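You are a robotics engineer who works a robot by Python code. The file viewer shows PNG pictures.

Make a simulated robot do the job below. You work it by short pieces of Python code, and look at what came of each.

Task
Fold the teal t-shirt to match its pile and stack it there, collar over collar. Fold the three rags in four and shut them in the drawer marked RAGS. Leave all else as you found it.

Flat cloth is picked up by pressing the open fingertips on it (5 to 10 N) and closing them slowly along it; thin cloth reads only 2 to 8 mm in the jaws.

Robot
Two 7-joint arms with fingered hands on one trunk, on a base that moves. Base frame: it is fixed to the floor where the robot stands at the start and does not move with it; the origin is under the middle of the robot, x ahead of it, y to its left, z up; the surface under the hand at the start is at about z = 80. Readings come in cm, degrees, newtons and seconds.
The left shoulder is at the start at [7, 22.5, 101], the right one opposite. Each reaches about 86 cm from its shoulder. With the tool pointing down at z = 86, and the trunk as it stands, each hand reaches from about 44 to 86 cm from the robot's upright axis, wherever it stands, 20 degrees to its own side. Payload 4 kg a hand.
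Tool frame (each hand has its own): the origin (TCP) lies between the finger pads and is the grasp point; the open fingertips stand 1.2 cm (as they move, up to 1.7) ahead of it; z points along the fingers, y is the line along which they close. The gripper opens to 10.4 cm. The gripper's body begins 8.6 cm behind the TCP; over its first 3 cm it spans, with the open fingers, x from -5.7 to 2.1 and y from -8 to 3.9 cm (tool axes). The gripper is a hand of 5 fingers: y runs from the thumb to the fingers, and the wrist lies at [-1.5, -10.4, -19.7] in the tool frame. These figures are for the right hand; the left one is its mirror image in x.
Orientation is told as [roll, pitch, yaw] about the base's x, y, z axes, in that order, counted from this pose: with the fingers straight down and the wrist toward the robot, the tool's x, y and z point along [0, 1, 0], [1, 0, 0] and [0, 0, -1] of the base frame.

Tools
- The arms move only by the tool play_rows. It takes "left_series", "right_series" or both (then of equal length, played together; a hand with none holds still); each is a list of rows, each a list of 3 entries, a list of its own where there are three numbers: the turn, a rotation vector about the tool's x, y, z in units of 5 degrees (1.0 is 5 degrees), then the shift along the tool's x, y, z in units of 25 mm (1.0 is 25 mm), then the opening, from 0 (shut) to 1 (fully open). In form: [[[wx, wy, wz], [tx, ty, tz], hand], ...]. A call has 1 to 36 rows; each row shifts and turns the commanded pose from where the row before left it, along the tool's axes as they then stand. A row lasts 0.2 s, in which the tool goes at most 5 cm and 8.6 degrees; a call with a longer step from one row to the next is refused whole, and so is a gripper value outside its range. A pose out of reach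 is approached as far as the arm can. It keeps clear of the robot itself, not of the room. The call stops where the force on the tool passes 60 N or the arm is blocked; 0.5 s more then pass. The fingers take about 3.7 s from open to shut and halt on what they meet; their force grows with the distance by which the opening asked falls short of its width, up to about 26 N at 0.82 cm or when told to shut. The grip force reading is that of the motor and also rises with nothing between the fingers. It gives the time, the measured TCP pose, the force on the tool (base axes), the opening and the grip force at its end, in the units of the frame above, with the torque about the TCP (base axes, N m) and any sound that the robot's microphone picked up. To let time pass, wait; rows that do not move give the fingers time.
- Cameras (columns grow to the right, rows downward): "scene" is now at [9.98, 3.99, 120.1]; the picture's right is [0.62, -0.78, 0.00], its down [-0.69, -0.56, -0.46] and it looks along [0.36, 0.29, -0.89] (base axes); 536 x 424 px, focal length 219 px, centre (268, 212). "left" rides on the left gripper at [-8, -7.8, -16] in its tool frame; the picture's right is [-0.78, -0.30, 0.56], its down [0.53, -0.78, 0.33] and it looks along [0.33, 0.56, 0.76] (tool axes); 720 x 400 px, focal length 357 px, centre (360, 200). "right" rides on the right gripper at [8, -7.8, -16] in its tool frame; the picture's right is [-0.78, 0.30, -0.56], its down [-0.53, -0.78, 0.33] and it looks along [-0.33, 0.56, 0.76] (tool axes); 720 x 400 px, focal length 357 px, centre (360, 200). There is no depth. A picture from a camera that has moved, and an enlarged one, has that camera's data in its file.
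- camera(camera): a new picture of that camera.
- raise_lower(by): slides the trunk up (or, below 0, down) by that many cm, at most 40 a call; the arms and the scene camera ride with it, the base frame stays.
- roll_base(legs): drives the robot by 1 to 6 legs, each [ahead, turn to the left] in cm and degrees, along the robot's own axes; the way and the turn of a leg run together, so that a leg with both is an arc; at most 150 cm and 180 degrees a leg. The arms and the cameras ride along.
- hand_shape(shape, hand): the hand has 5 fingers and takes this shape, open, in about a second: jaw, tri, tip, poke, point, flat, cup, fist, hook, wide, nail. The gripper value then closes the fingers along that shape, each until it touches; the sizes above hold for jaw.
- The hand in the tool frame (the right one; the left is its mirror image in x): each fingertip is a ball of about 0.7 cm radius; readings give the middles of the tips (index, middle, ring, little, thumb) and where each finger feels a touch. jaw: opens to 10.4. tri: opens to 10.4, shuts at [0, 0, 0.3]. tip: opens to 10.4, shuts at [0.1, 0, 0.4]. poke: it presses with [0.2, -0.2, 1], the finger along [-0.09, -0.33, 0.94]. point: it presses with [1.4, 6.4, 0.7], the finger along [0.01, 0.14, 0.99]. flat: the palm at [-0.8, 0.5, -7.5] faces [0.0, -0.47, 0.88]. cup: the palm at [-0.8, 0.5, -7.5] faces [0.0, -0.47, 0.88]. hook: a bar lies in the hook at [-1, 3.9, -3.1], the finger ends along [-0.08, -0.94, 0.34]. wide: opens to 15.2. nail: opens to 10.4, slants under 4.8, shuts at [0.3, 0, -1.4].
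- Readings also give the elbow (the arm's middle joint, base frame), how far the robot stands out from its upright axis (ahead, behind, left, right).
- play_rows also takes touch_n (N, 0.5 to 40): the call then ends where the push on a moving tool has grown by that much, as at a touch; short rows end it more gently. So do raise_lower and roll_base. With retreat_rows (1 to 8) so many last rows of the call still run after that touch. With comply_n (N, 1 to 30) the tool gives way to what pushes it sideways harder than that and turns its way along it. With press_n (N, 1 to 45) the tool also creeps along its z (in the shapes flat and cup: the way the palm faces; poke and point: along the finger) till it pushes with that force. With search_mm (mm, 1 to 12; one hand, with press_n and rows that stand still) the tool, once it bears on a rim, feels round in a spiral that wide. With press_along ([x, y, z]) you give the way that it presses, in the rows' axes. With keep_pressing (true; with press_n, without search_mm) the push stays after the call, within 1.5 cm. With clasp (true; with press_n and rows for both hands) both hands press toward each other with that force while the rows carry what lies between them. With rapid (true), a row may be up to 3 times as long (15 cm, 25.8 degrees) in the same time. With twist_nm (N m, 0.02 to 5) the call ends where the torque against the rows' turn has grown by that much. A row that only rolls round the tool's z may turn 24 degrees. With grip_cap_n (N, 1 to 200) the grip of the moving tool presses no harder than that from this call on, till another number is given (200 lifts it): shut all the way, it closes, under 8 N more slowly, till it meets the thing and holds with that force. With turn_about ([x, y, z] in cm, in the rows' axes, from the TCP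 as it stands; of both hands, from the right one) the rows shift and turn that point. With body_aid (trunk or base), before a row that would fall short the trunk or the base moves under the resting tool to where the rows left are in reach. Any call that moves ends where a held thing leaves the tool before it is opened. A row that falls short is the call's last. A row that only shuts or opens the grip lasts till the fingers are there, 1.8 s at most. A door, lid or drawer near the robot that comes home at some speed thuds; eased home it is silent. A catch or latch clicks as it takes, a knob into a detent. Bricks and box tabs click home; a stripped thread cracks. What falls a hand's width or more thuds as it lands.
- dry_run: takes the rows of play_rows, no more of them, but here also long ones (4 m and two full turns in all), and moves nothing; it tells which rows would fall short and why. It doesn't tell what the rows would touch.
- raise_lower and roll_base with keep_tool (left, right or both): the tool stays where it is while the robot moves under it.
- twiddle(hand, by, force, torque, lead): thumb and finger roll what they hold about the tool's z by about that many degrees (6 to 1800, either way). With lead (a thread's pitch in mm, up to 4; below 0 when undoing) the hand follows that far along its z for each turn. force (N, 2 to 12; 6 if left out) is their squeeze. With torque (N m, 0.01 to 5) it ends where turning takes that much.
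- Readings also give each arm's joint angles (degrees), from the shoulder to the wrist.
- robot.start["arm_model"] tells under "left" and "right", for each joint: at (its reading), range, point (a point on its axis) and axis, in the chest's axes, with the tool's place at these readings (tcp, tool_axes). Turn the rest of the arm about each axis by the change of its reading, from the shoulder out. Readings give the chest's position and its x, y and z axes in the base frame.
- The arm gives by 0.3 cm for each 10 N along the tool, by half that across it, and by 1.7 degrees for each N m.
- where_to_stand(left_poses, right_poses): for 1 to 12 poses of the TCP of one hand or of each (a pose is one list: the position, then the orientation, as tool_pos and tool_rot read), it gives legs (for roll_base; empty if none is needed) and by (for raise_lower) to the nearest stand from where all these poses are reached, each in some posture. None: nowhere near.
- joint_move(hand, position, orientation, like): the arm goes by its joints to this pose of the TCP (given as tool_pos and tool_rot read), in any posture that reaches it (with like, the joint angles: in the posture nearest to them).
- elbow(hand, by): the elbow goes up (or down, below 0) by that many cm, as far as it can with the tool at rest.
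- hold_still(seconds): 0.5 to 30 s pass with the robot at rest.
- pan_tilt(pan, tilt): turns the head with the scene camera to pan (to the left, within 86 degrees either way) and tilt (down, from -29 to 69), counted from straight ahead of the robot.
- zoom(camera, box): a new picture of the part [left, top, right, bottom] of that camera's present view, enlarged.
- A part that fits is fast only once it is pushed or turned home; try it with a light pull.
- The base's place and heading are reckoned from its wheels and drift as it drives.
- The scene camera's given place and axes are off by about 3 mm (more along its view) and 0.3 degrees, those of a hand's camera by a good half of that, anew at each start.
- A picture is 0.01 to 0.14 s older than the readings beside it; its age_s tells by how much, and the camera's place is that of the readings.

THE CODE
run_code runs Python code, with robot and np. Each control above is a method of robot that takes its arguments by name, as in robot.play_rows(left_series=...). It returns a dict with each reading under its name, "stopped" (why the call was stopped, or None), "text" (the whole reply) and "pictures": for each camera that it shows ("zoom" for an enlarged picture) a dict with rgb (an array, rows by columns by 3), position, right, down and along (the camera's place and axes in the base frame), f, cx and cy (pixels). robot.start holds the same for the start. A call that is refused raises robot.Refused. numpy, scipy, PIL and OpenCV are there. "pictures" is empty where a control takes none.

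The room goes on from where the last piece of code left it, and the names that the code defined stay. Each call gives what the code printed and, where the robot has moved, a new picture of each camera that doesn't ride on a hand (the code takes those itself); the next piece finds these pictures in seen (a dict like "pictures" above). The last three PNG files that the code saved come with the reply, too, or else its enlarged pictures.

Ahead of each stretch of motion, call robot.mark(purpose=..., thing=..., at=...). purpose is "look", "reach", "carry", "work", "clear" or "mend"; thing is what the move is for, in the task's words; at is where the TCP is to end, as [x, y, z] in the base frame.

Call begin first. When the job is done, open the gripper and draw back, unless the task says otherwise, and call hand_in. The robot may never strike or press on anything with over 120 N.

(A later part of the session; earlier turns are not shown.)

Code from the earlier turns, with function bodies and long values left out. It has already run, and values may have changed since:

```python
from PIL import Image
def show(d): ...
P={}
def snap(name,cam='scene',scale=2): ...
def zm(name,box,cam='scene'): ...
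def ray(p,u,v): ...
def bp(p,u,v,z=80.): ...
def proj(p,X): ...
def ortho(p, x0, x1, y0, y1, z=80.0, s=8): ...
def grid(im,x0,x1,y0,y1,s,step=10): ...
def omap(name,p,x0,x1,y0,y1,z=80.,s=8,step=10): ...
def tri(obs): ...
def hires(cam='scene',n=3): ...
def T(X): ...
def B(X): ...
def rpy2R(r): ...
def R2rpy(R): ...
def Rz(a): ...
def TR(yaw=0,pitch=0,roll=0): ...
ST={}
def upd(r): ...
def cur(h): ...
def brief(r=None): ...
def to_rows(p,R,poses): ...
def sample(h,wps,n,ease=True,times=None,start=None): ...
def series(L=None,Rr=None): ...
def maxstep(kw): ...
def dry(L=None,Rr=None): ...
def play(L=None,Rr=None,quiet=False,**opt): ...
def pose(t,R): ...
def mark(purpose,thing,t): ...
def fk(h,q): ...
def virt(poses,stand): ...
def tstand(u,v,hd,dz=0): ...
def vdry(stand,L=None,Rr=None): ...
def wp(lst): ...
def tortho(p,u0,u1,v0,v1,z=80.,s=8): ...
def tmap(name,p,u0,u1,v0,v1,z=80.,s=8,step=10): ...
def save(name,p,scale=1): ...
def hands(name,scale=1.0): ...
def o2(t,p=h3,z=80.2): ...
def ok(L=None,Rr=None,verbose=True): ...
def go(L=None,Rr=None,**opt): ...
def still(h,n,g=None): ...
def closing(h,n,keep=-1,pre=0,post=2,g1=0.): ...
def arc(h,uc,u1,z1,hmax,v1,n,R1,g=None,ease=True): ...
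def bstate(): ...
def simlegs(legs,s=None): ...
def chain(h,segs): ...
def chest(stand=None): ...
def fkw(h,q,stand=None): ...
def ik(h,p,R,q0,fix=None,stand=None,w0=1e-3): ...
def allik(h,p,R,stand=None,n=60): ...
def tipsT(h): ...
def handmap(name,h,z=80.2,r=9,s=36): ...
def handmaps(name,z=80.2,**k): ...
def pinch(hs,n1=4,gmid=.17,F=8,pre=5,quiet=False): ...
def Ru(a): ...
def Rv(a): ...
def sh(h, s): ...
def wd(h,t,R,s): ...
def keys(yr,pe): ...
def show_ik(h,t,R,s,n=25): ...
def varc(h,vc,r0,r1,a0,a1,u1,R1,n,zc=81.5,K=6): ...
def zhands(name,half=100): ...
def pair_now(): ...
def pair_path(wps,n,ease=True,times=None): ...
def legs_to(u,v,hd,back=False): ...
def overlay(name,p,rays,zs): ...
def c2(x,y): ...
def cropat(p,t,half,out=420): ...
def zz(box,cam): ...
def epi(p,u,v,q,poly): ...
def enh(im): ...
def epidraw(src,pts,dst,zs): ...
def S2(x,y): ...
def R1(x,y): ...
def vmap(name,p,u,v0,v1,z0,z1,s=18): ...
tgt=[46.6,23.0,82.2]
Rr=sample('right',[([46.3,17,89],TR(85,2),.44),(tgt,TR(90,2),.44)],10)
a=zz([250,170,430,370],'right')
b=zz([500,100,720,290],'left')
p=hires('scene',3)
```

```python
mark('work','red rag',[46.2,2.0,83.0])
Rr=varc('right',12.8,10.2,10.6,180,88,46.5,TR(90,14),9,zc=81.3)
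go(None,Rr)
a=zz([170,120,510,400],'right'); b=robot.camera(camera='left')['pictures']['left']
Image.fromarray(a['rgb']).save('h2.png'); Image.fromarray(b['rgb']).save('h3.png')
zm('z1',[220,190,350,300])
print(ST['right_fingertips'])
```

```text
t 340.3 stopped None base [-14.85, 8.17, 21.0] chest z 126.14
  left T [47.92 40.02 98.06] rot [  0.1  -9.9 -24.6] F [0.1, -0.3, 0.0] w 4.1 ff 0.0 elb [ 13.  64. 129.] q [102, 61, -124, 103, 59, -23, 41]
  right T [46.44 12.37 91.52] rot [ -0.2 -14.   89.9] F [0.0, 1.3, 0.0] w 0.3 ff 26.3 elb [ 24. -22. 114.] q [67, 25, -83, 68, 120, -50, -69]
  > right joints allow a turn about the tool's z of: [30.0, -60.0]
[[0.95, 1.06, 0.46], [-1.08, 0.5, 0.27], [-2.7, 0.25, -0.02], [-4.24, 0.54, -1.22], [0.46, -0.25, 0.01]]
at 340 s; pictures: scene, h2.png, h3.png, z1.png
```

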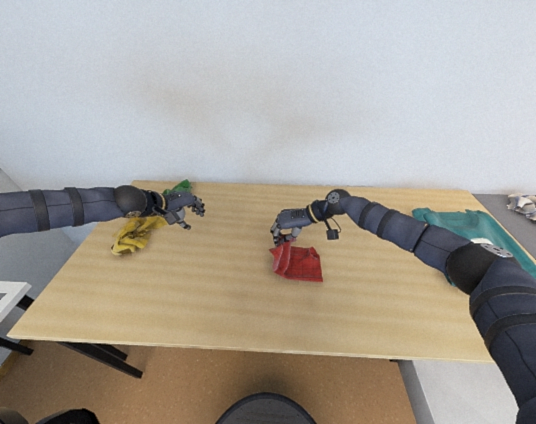

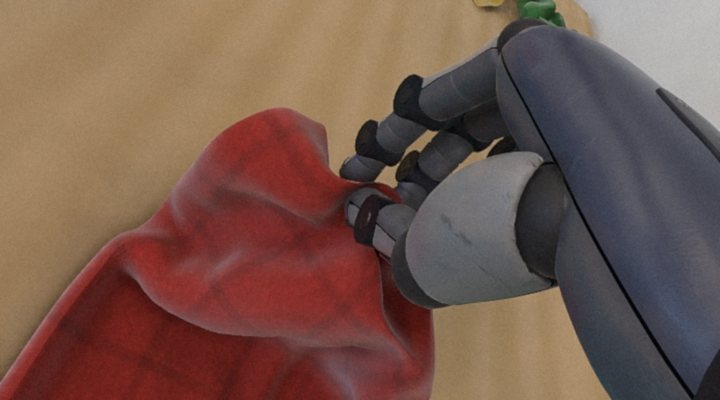

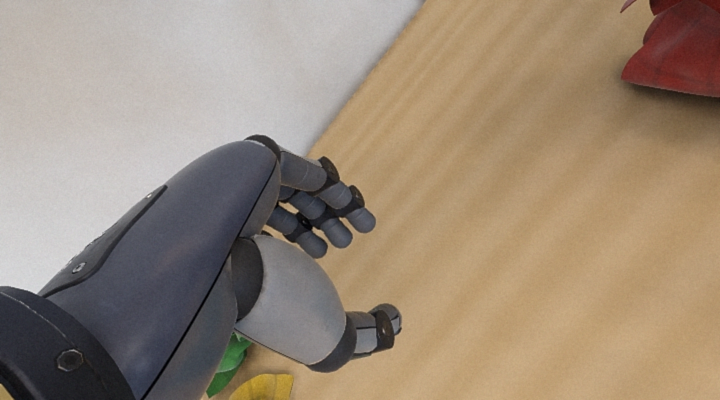

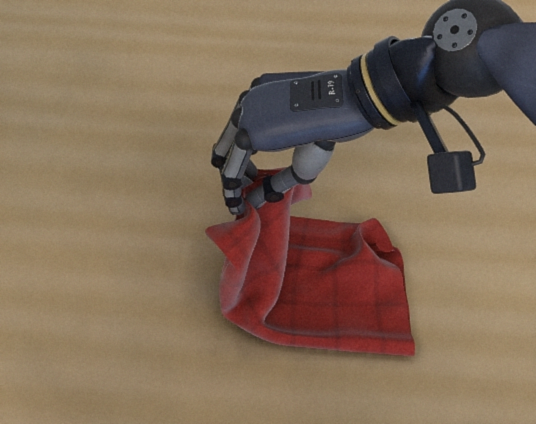

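```python
b=zz([540,0,720,130],'left'); Image.fromarray(b['rgb']).save('h3.png')
zm('z1',[260,228,335,288])
p=hires('scene',3); tmap('m1',p,30,62,-12,35,80.3,s=18,step=5)
```

```text
at 340 s; pictures: h3.png, z1.png, m1.png
```

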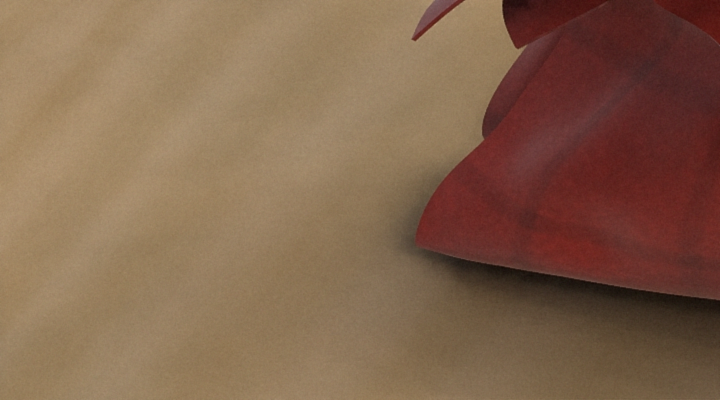

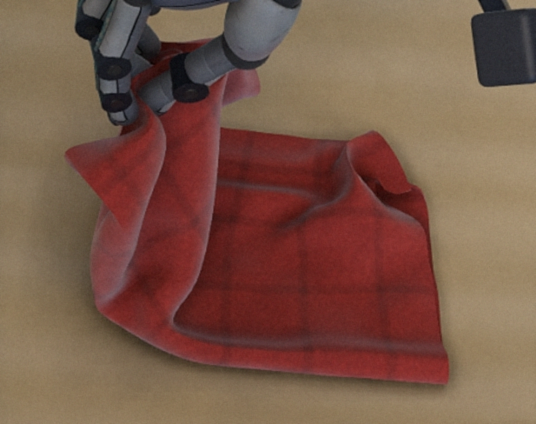

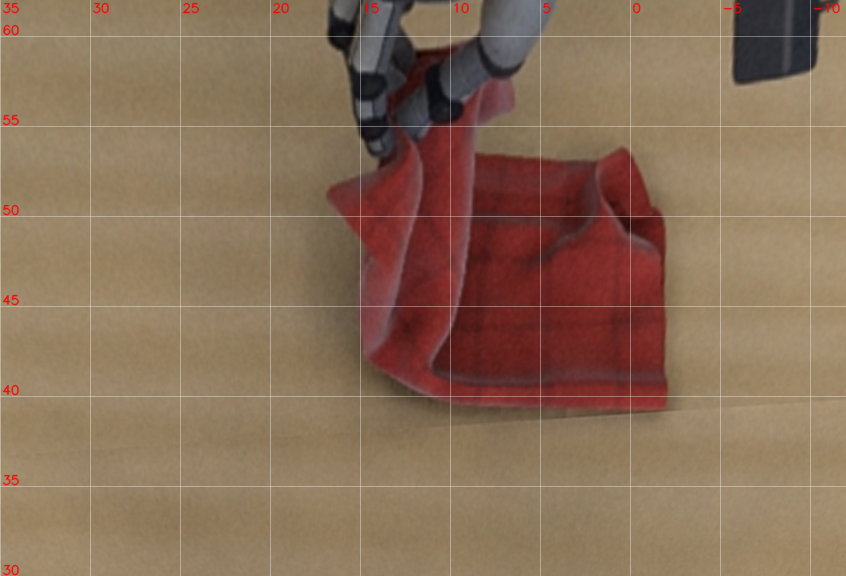

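```python
Rr=varc('right',12.8,10.4,11.4,88,12,46.2,TR(90,40),9,zc=81.3)
go(None,Rr)
a=zz([170,120,510,400],'right')
Image.fromarray(a['rgb']).save('h2.png')
zm('z1',[260,228,335,288])
p=hires('scene',3); tmap('m1',p,30,62,-12,35,81.3,s=18,step=5)
print(ST['right_fingertips'])
```

```text
t 342.5 stopped None base [-14.85, 8.17, 21.0] chest z 126.11
  left T [47.93 40.04 98.05] rot [  0.1  -9.9 -24.6] F [-0.2, -0.1, -0.4] w 4.1 ff 0.0 elb [ 13.  64. 129.] q [102, 61, -124, 103, 59, -23, 41]
  right T [46.18  1.65 83.66] rot [  0.3 -40.1  89.8] F [0.2, 1.6, 0.1] w 0.29 ff 25.9 elb [ 20. -20. 107.] q [50, 22, -62, 30, 142, -79, -115]
  > right joints allow a turn about the tool's z of: [100.0, -10.0]
[[0.95, 1.06, 0.46], [-1.08, 0.5, 0.27], [-2.7, 0.25, -0.02], [-4.24, 0.54, -1.22], [0.45, -0.04, 0.03]]
at 343 s; pictures: scene, h2.png, z1.png, m1.png
```

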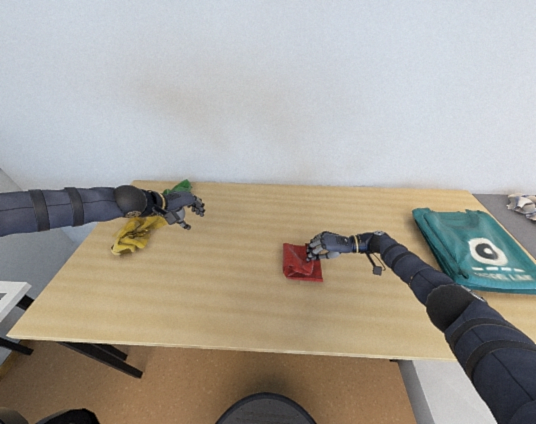

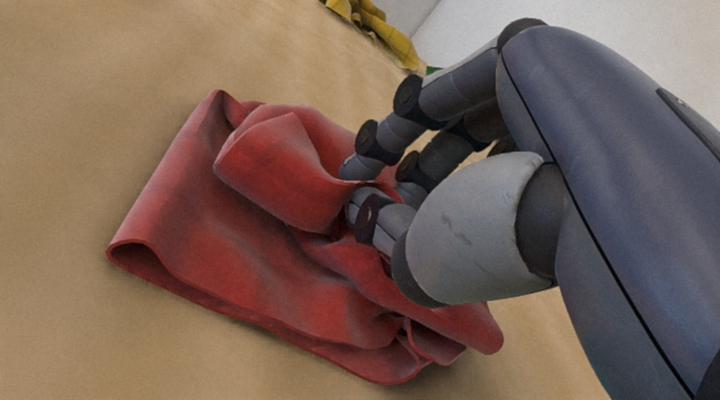

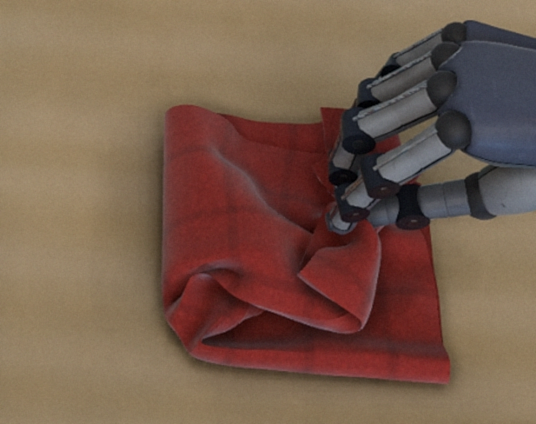

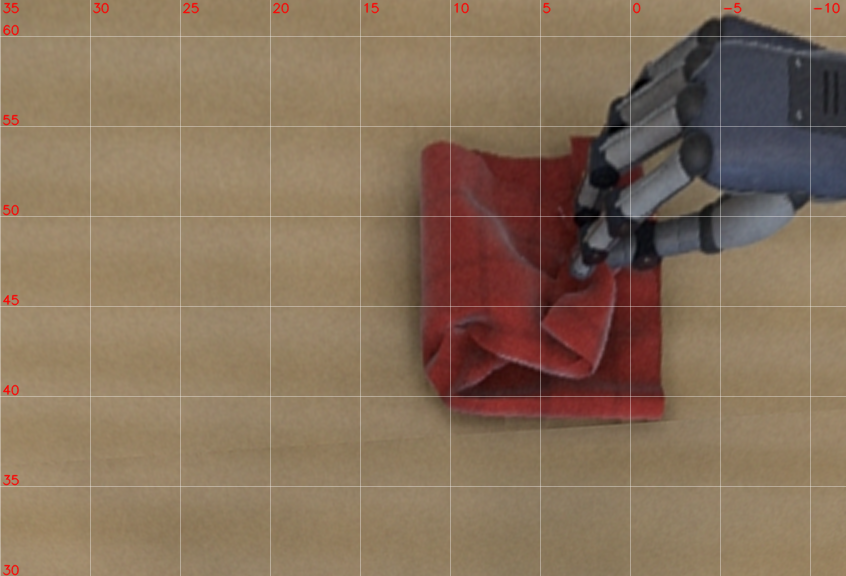

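```python
mark('clear','red rag',[45,-3,88])
p0,R0_=cur('right'); t0=T(p0)
Rr=chain('right',[([(t0+[0,-0.1,0.6],None,.26)],5),([(t0+[-.6,-4.0,1.2],None,.28)],4)])
go(None,Rr)
a=zz([170,120,510,400],'right')
Image.fromarray(a['rgb']).save('h2.png')
zm('z1',[260,228,335,288])
p=hires('scene',3); tmap('m1',p,30,62,-12,35,81.3,s=18,step=5)
print(tipsT('right'))
```

```text
t 345.5 stopped None base [-14.85, 8.17, 21.0] chest z 126.11
  left T [47.92 40.02 98.05] rot [  0.1  -9.9 -24.6] F [-0.4, 0.2, -0.5] w 4.1 ff 0.1 elb [ 13.  64. 129.] q [102, 61, -124, 103, 59, -23, 41]
  right T [45.55 -2.29 84.84] rot [  0.3 -39.9  89.8] F [0.7, 0.6, -0.8] w 2.67 ff 0.0 elb [ 19. -23. 107.] q [49, 27, -60, 34, 142, -82, -113]
  > right joints allow a turn about the tool's z of: [100.0, -10.0]
[[44.9  -0.47 85.9 ]
 [46.62 -0.41 85.92]
 [48.21 -0.64 86.15]
 [49.74 -1.19 87.27]
 [45.5  -3.75 83.18]]
at 346 s; pictures: scene, h2.png, z1.png, m1.png
```

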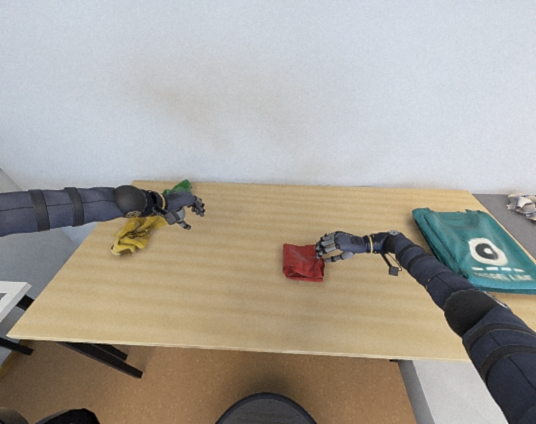

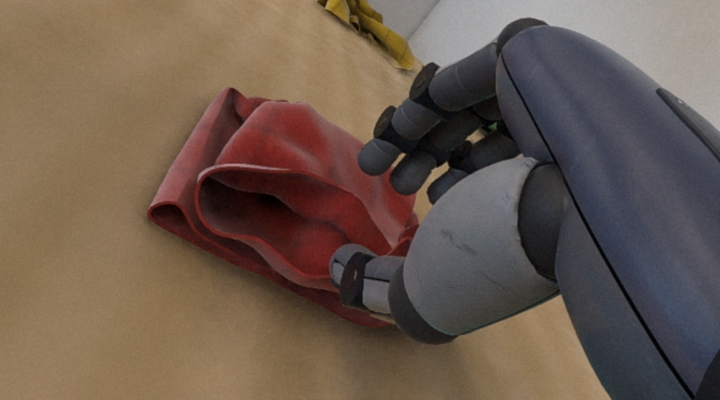

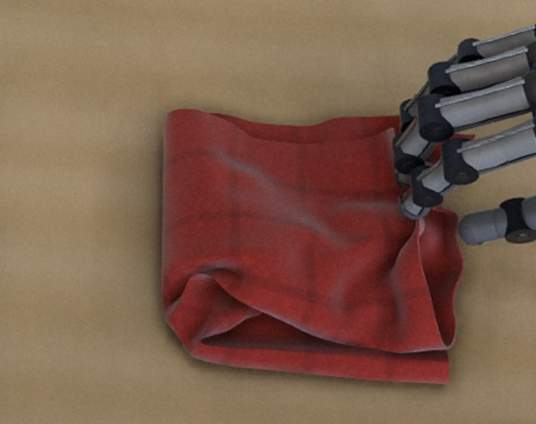

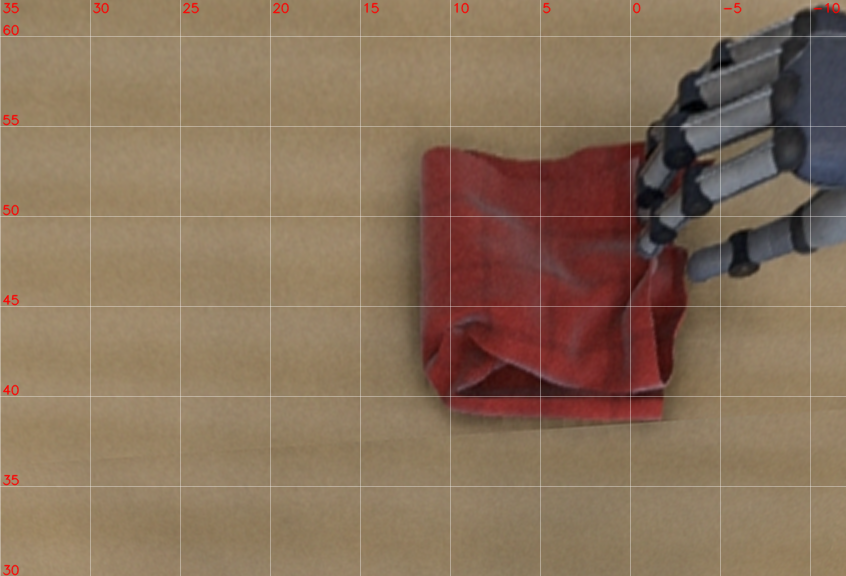

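```python
tgt=[46.6,9.6,83.0]
mark('reach','red rag',[46.6,9.6,81.5])
Rr=sample('right',[([45.8,1,88],TR(90,25),.36),([46.5,8.8,87.5],TR(90,2),.46),(tgt,TR(90,-3),.46)],12)
go(None,Rr)
handmap('h1','right',81)
a=zz([200,120,480,400],'right')
Image.fromarray(a['rgb']).save('h2.png')
print(tipsT('right'))
```

```text
t 348.3 stopped None base [-14.85, 8.17, 21.0] chest z 126.11
  left T [47.93 40.04 98.04] rot [  0.1  -9.9 -24.6] F [-0.3, -0.1, -0.5] w 4.1 ff 0.0 elb [ 13.  64. 129.] q [102, 61, -124, 103, 59, -23, 41]
  right T [46.57  9.57 83.  ] rot [-0.1  3.1 90.3] F [-0.3, 1.0, 0.3] w 4.57 ff 0.1 elb [ 25. -18. 113.] q [65, 19, -87, 59, 103, -54, -63]
  > right joints allow a turn about the tool's z of: [30.0, -30.0]
[[45.98 12.48 82.4 ]
 [47.68 12.72 82.45]
 [49.36 12.58 82.86]
 [50.7  12.96 84.07]
 [46.65  6.33 82.87]]
at 348 s; pictures: scene, h1.png, h2.png
```

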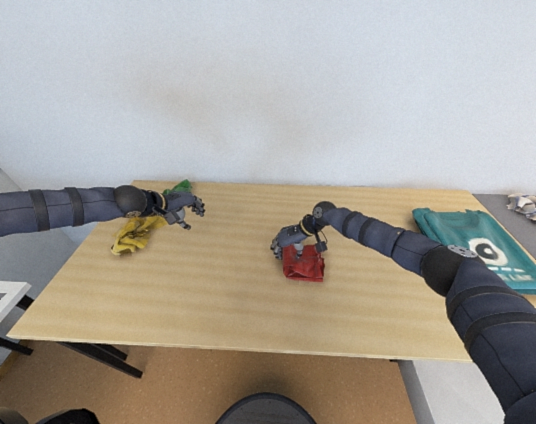

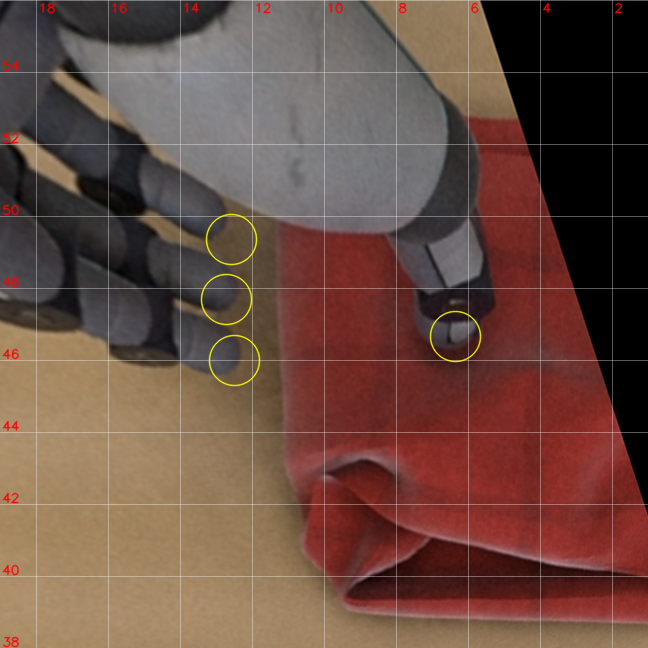

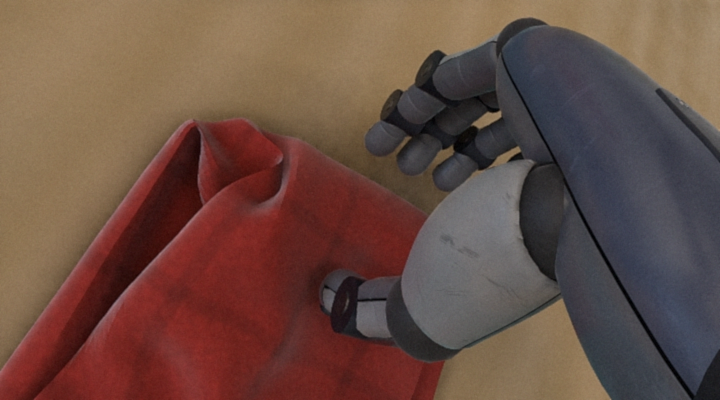

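```python
play(None,still('right',6),press_n=8,keep_pressing=True,quiet=True)
print(ST['right_tool_pos'],ST['right_force'],ST['right_fingertips'])
play(None,closing('right',8,-0.35,post=2,g1=0),press_n=8,quiet=True)
print(ST['right_tool_pos'],ST['right_force'],ST['right_fingertips'],ST['right_gripper_width'],T(cur('right')[0]))
a=zz([170,120,510,400],'right')
Image.fromarray(a['rgb']).save('h2.png')
zm('z1',[260,228,335,288])
```

```text
[40.0, 25.73, 81.35] [0.1, 0.4, 3.4] [[0.58, 2.95, 0.44], [-1.12, 3.17, 0.38], [-2.8, 3.0, -0.02], [-4.15, 3.31, -1.24], [-0.06, -3.22, 0.3]]
[40.29, 25.2, 81.23] [-0.7, 3.0, 9.1] [[0.72, 1.39, 0.35], [-1.16, 1.2, 0.42], [-2.81, 0.77, 0.04], [-4.27, 0.97, -1.25], [0.32, -0.07, -0.07]] 0.93 [46.68  8.92 81.23]
at 354 s; pictures: scene, h2.png, z1.png
```

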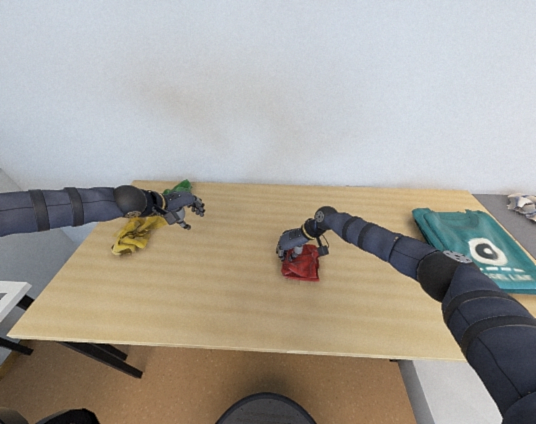

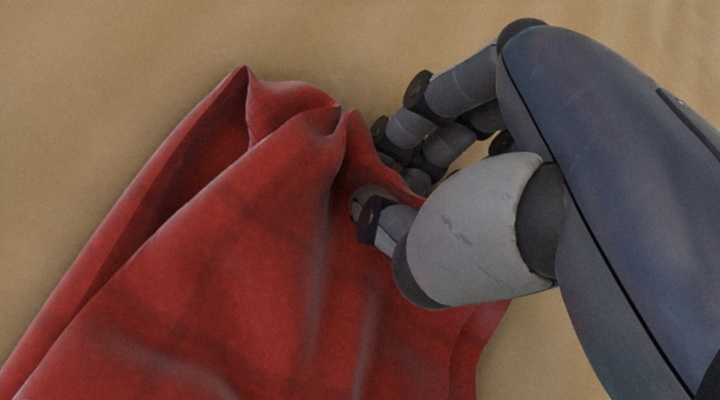

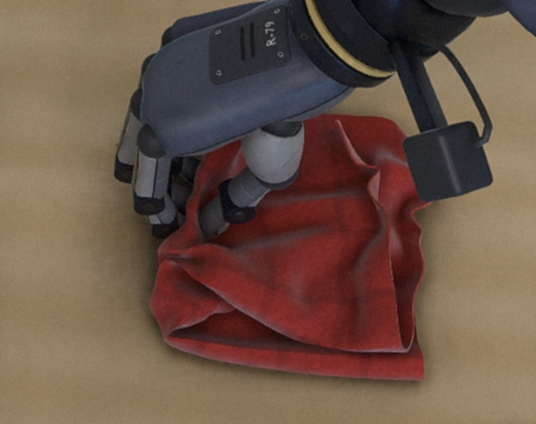

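```python
mark('carry','red rag',[-5,-58,67.5])
Rr=sample('right',[([46.3,7.5,89],TR(85,0),0),([41,1,99],TR(55,0),0)],9)
go(None,Rr)
zm('z1',[250,180,400,310])
a=robot.camera(camera='right')['pictures']['right']; Image.fromarray(a['rgb']).save('h2.png')
r=robot.pan_tilt(pan=-62,tilt=52); upd(r)
p=hires('scene',2); P['d1']=p; Image.fromarray(p['rgb']).save('s1.png')
print(ST['right_fingertips'])
```

```text
t 356.5 stopped None base [-14.85, 8.17, 21.0] chest z 126.05
  left T [47.93 40.04 98.06] rot [  0.1  -9.9 -24.6] F [0.7, -0.1, -0.5] w 4.1 ff 0.1 elb [ 13.  64. 129.] q [102, 61, -125, 103, 59, -23, 40]
  right T [40.98  0.84 98.62] rot [-0.2  0.3 54.9] F [-0.9, 0.7, 0.6] w 0.5 ff 25.8 elb [ 18. -33. 122.] q [79, 50, -89, 108, 78, -48, 4]
  > right joints allow a turn about the tool's z of: [160.0, -170.0]
[[0.76, 1.33, 0.53], [-1.06, 1.1, 0.35], [-2.78, 0.51, 0.13], [-4.18, 0.69, -1.19], [0.28, -0.18, -0.03]]
at 359 s; pictures: scene, z1.png, h2.png, s1.png
```

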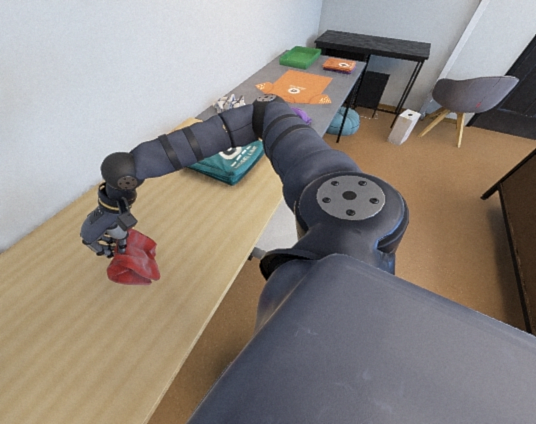

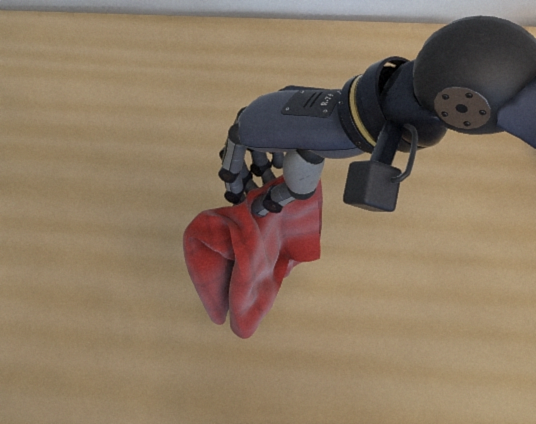

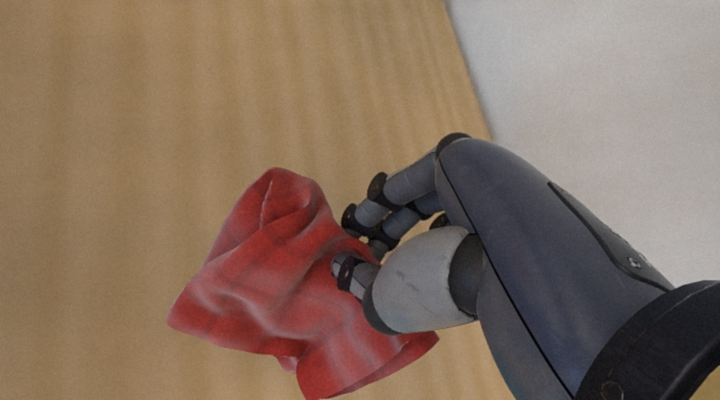

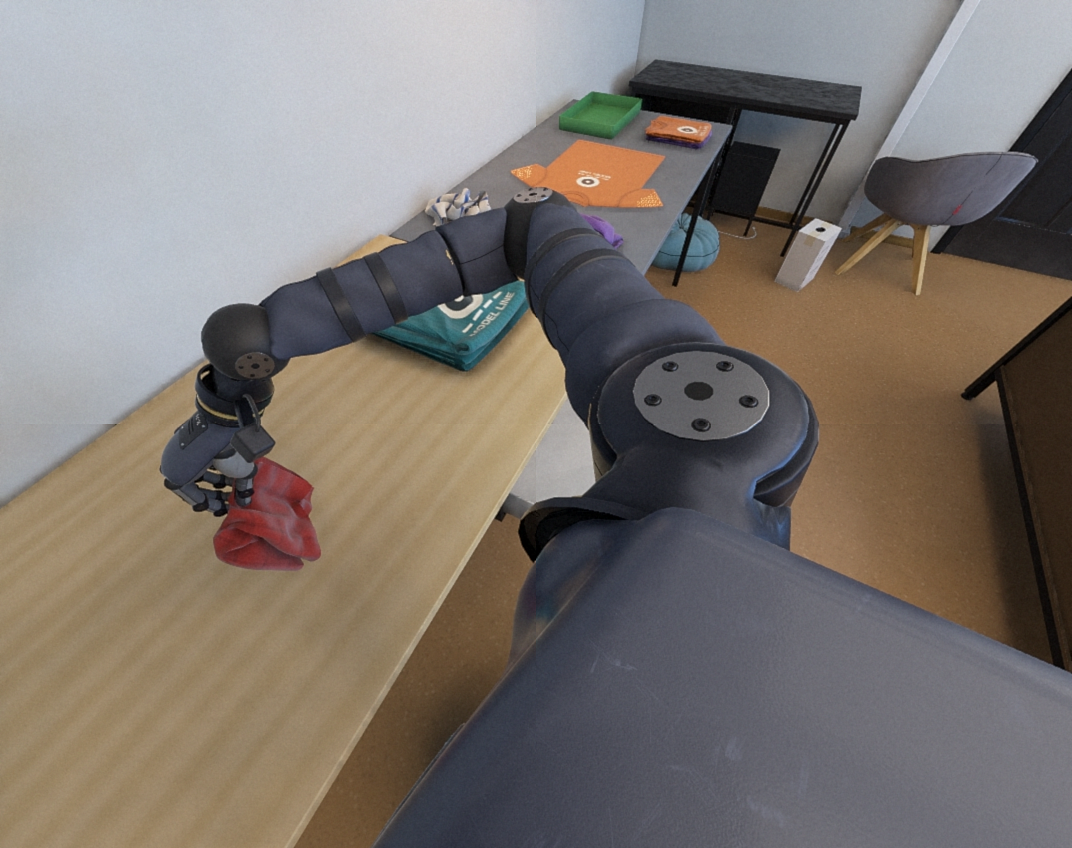

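```python
Rr=sample('right',[([29,-24,98],TR(8,0),0),([12,-41,94],TR(-45,0),0),([-2,-46,85],TR(-90,0),0)],26)
full=Rr+sample('right',[([-4,-49,77],TR(-90,-3),0),([-4.5,-58.5,67.5],TR(-90,-8),0)],9,start=Rr[-1])
print(ok(None,full))
r=robot.dry_run(**series(None,full)); print(r['text'])
```

```text
True
every row is in reach
right fingertips at the last pose, as now bent (base frame): [[18.1, -57.0, 66.9], [16.3, -57.6, 67.0], [14.5, -57.7, 67.4], [13.3, -58.5, 68.6], [17.2, -56.0, 67.6]]
at 359 s; pictures: scene
```

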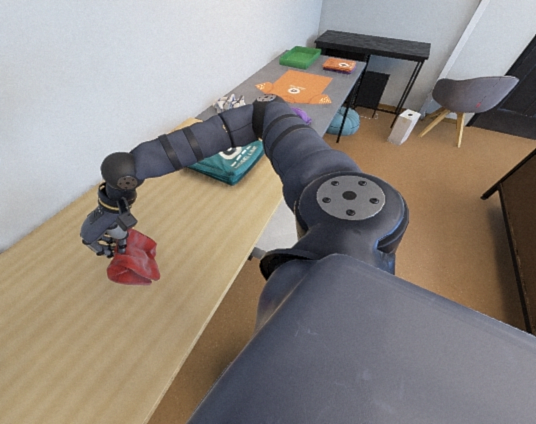

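```python
go(None,Rr)
a=robot.camera(camera='right')['pictures']['right']; P['dr']=a; Image.fromarray(a['rgb']).resize((1440,800),Image.LANCZOS).save('h2.png')
tmap('m1',a,-25,25,-80,-20,65,s=14,step=5)
tmap('m2',a,-25,25,-80,-20,74,s=14,step=5)
```

```text
t 364.5 stopped None base [-14.85, 8.17, 21.0] chest z 126.19
  left T [47.91 40.01 98.06] rot [  0.1  -9.9 -24.6] F [-0.4, -1.1, 1.1] w 4.1 ff 0.0 elb [ 13.  64. 129.] q [102, 61, -124, 103, 58, -23, 41]
  right T [ -2.   -46.    85.04] rot [  0.1   0.  -90. ] F [-0.8, 0.4, -0.3] w 0.33 ff 25.6 elb [-25. -35. 127.] q [83, 132, -137, 123, 14, -57, 122]
  > right joints allow a turn about the tool's z of: [100.0, -350.0]
at 364 s; pictures: scene, h2.png, m1.png, m2.png
```

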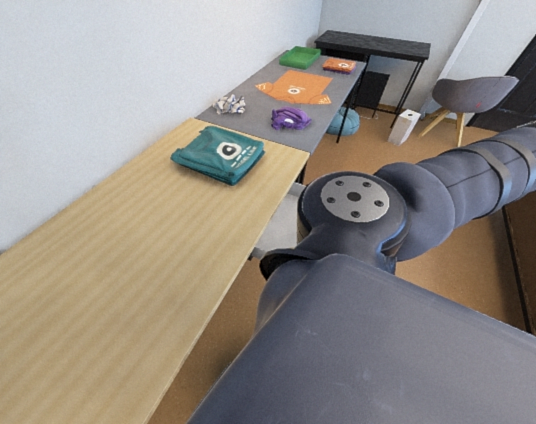

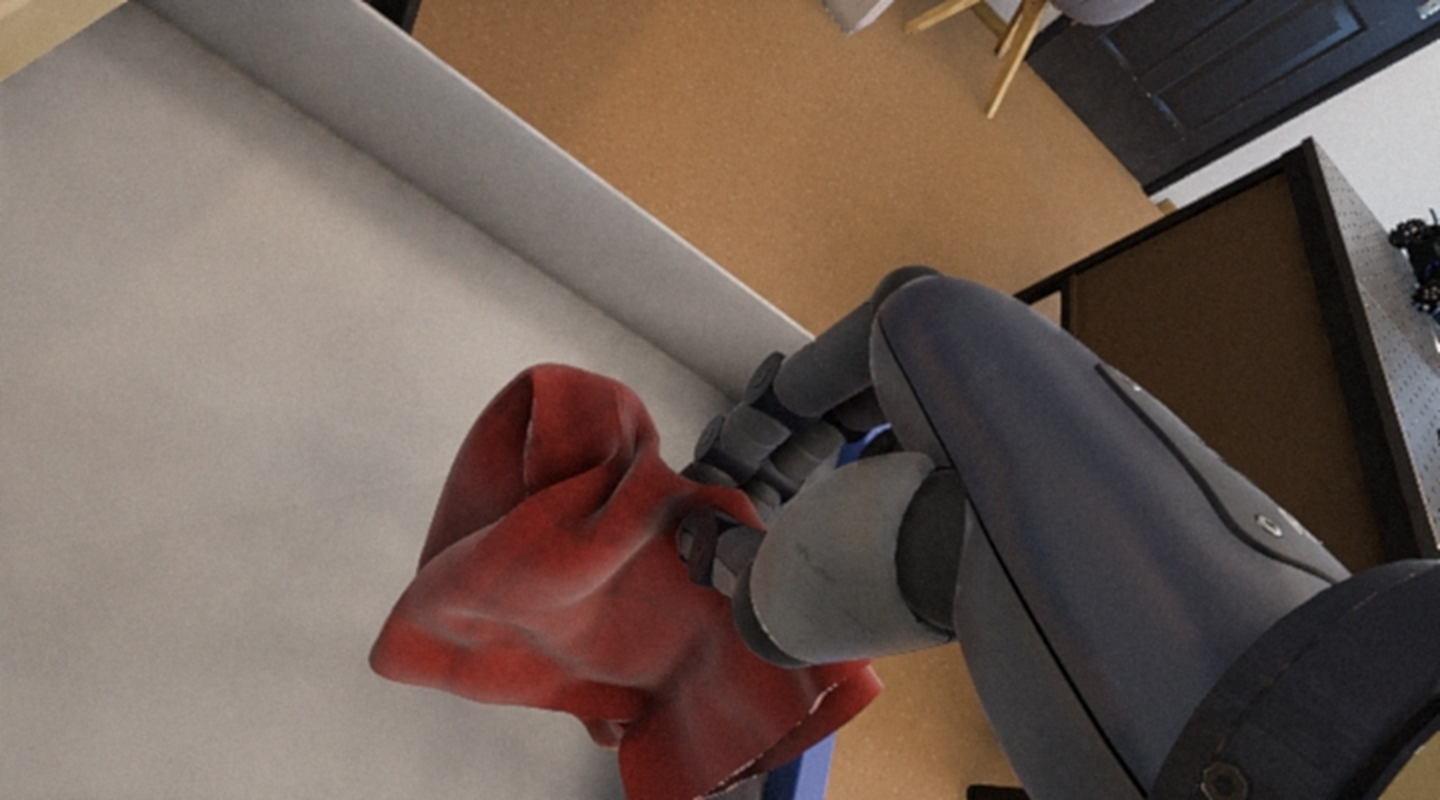

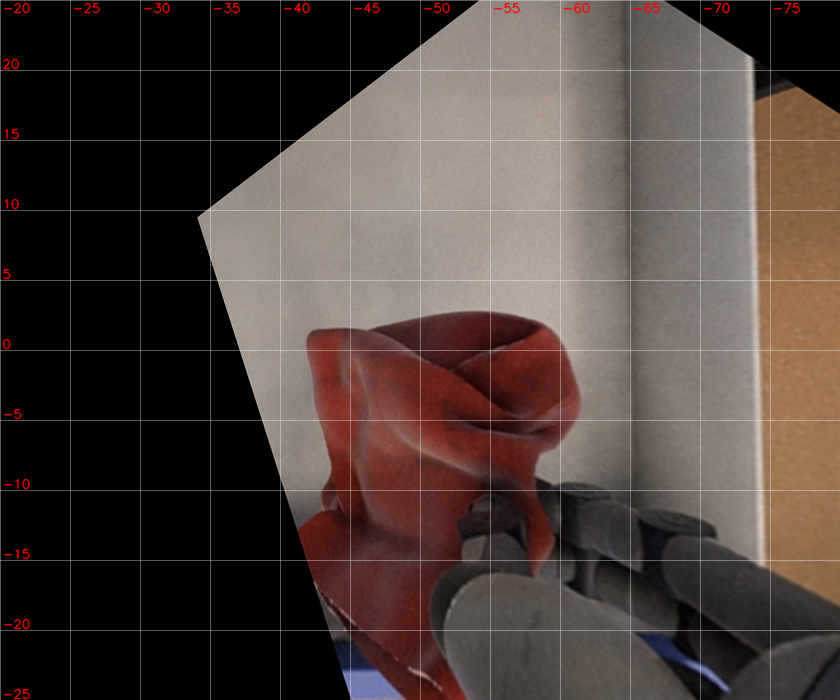

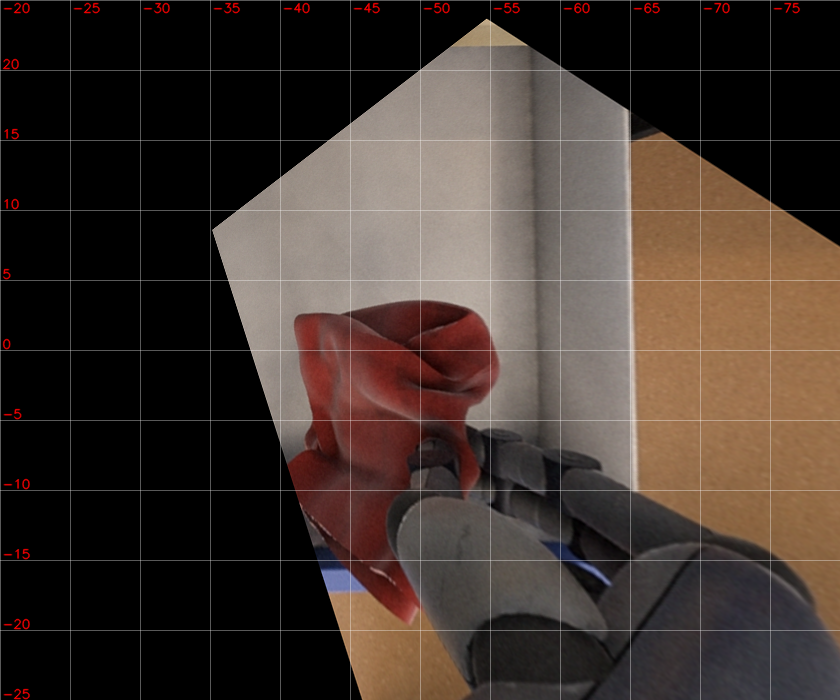

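```python
Rr=sample('right',[([-2.6,-47.5,78],TR(-90,-2),0),([-3.2,-52.5,71.5],TR(-90,-6),0),([-3.5,-57.3,67.4],TR(-90,-10),0)],10)
go(None,Rr)
a=robot.camera(camera='right')['pictures']['right']; P['dr']=a; Image.fromarray(a['rgb']).resize((1440,800),Image.LANCZOS).save('h2.png')
print(tipsT('right'))
```

```text
t 367.8 stopped None base [-14.85, 8.17, 21.0] chest z 126.18
  left T [47.87 40.31 97.99] rot [  0.  -10.  -24.6] F [-1.0, -1.6, -2.0] w 4.1 ff 0.1 elb [ 13.  64. 129.] q [102, 61, -124, 103, 58, -23, 41]
  right T [ -3.3  -57.41  68.39] rot [  0.2   9.3 -89.7] F [-2.7, 6.5, 21.6] w 0.32 ff 25.8 elb [-21. -30. 106.] q [137, 143, -146, 68, 33, -40, 59]
  > right_touch: [[0.72, 1.18, 1.18], [-0.66, 0.87, 1.3], -, -, -]
  > right joints allow a turn about the tool's z of: [70.0, -20.0]
[[ -2.84 -58.4   67.82]
 [ -4.48 -58.45  67.69]
 [ -6.12 -57.9   68.28]
 [ -7.54 -58.23  69.46]
 [ -3.55 -57.26  68.38]]
at 368 s; pictures: scene, h2.png
```

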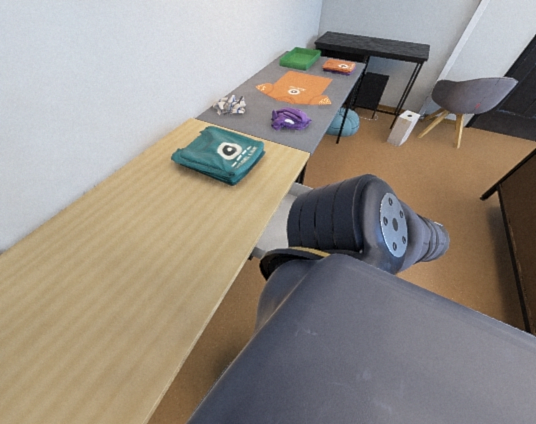

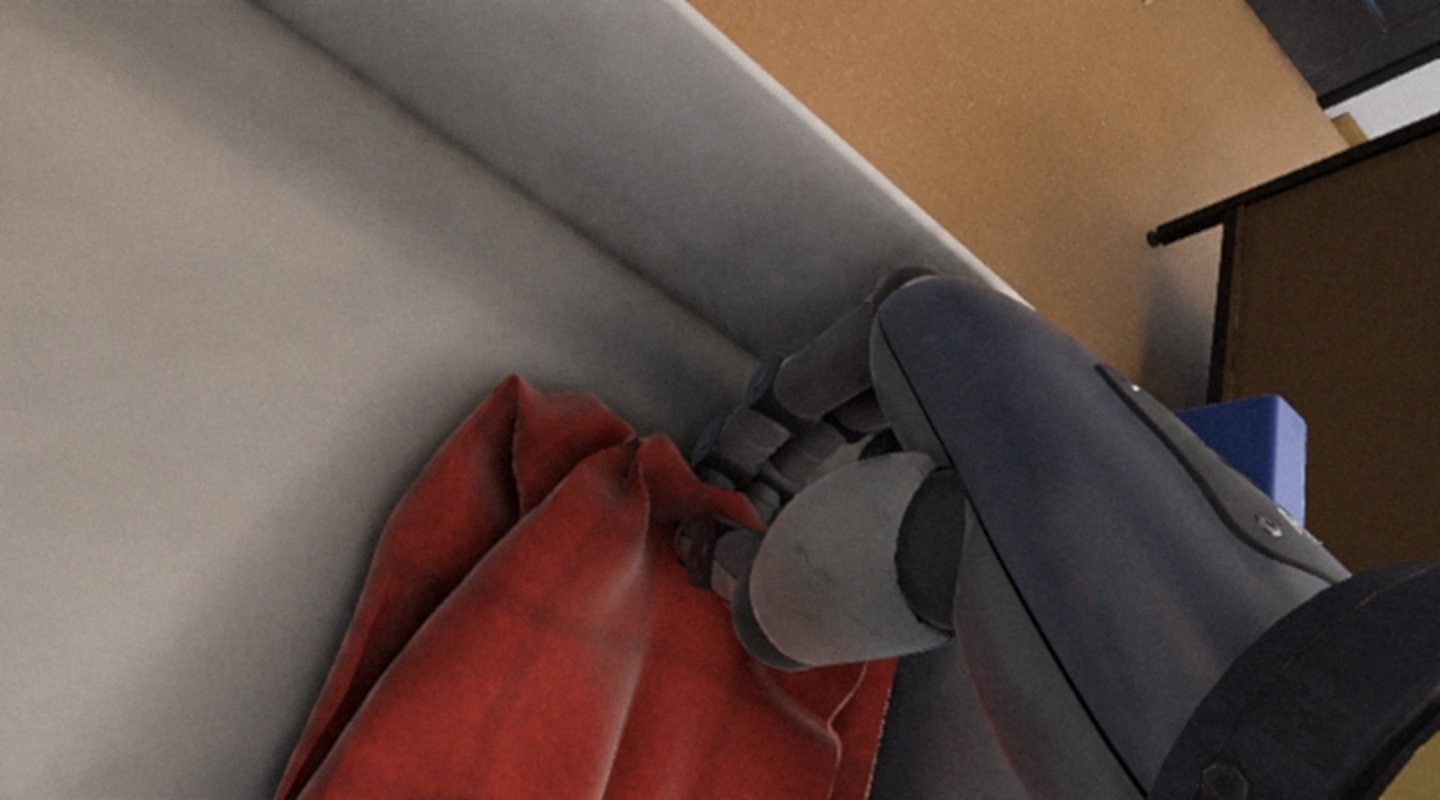

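```python
mark('clear','red rag',[-2,-44,86])
t0=T(cur('right')[0]); print(t0)
Rr=chain('right',[([([-3.4,-56.9,68.9],TR(-90,-8),.04)],1),([([-3.4,-55.8,69.3],TR(-90,-6),.27)],5),([([-3.2,-55,74],TR(-90,-3),.3)],2),([([-2.5,-50,81],TR(-90,0),.3),([-2,-44,86],TR(-85,0),.3)],5)])
go(None,Rr)
a=robot.camera(camera='right')['pictures']['right']; P['dr']=a; Image.fromarray(a['rgb']).resize((1440,800),Image.LANCZOS).save('h2.png')
tmap('m1',a,-20,25,-70,-25,68,s=16,step=5)
```

```text
[ -3.3  -57.41  68.39]
t 371.0 stopped None base [-14.85, 8.17, 21.0] chest z 126.06
  left T [47.9  39.98 98.08] rot [  0.1  -9.9 -24.6] F [-1.5, -0.8, -0.3] w 4.1 ff 0.0 elb [ 13.  64. 129.] q [102, 61, -125, 103, 59, -23, 40]
  right T [ -2.09 -44.13  85.2 ] rot [ -0.3   0.5 -85.4] F [-0.9, 1.7, 0.5] w 3.19 ff 0.0 elb [-29. -31. 124.] q [93, 142, -138, 126, 13, -59, 106]
  > right joints allow a turn about the tool's z of: [100.0, -340.0]
at 371 s; pictures: scene, h2.png, m1.png
```

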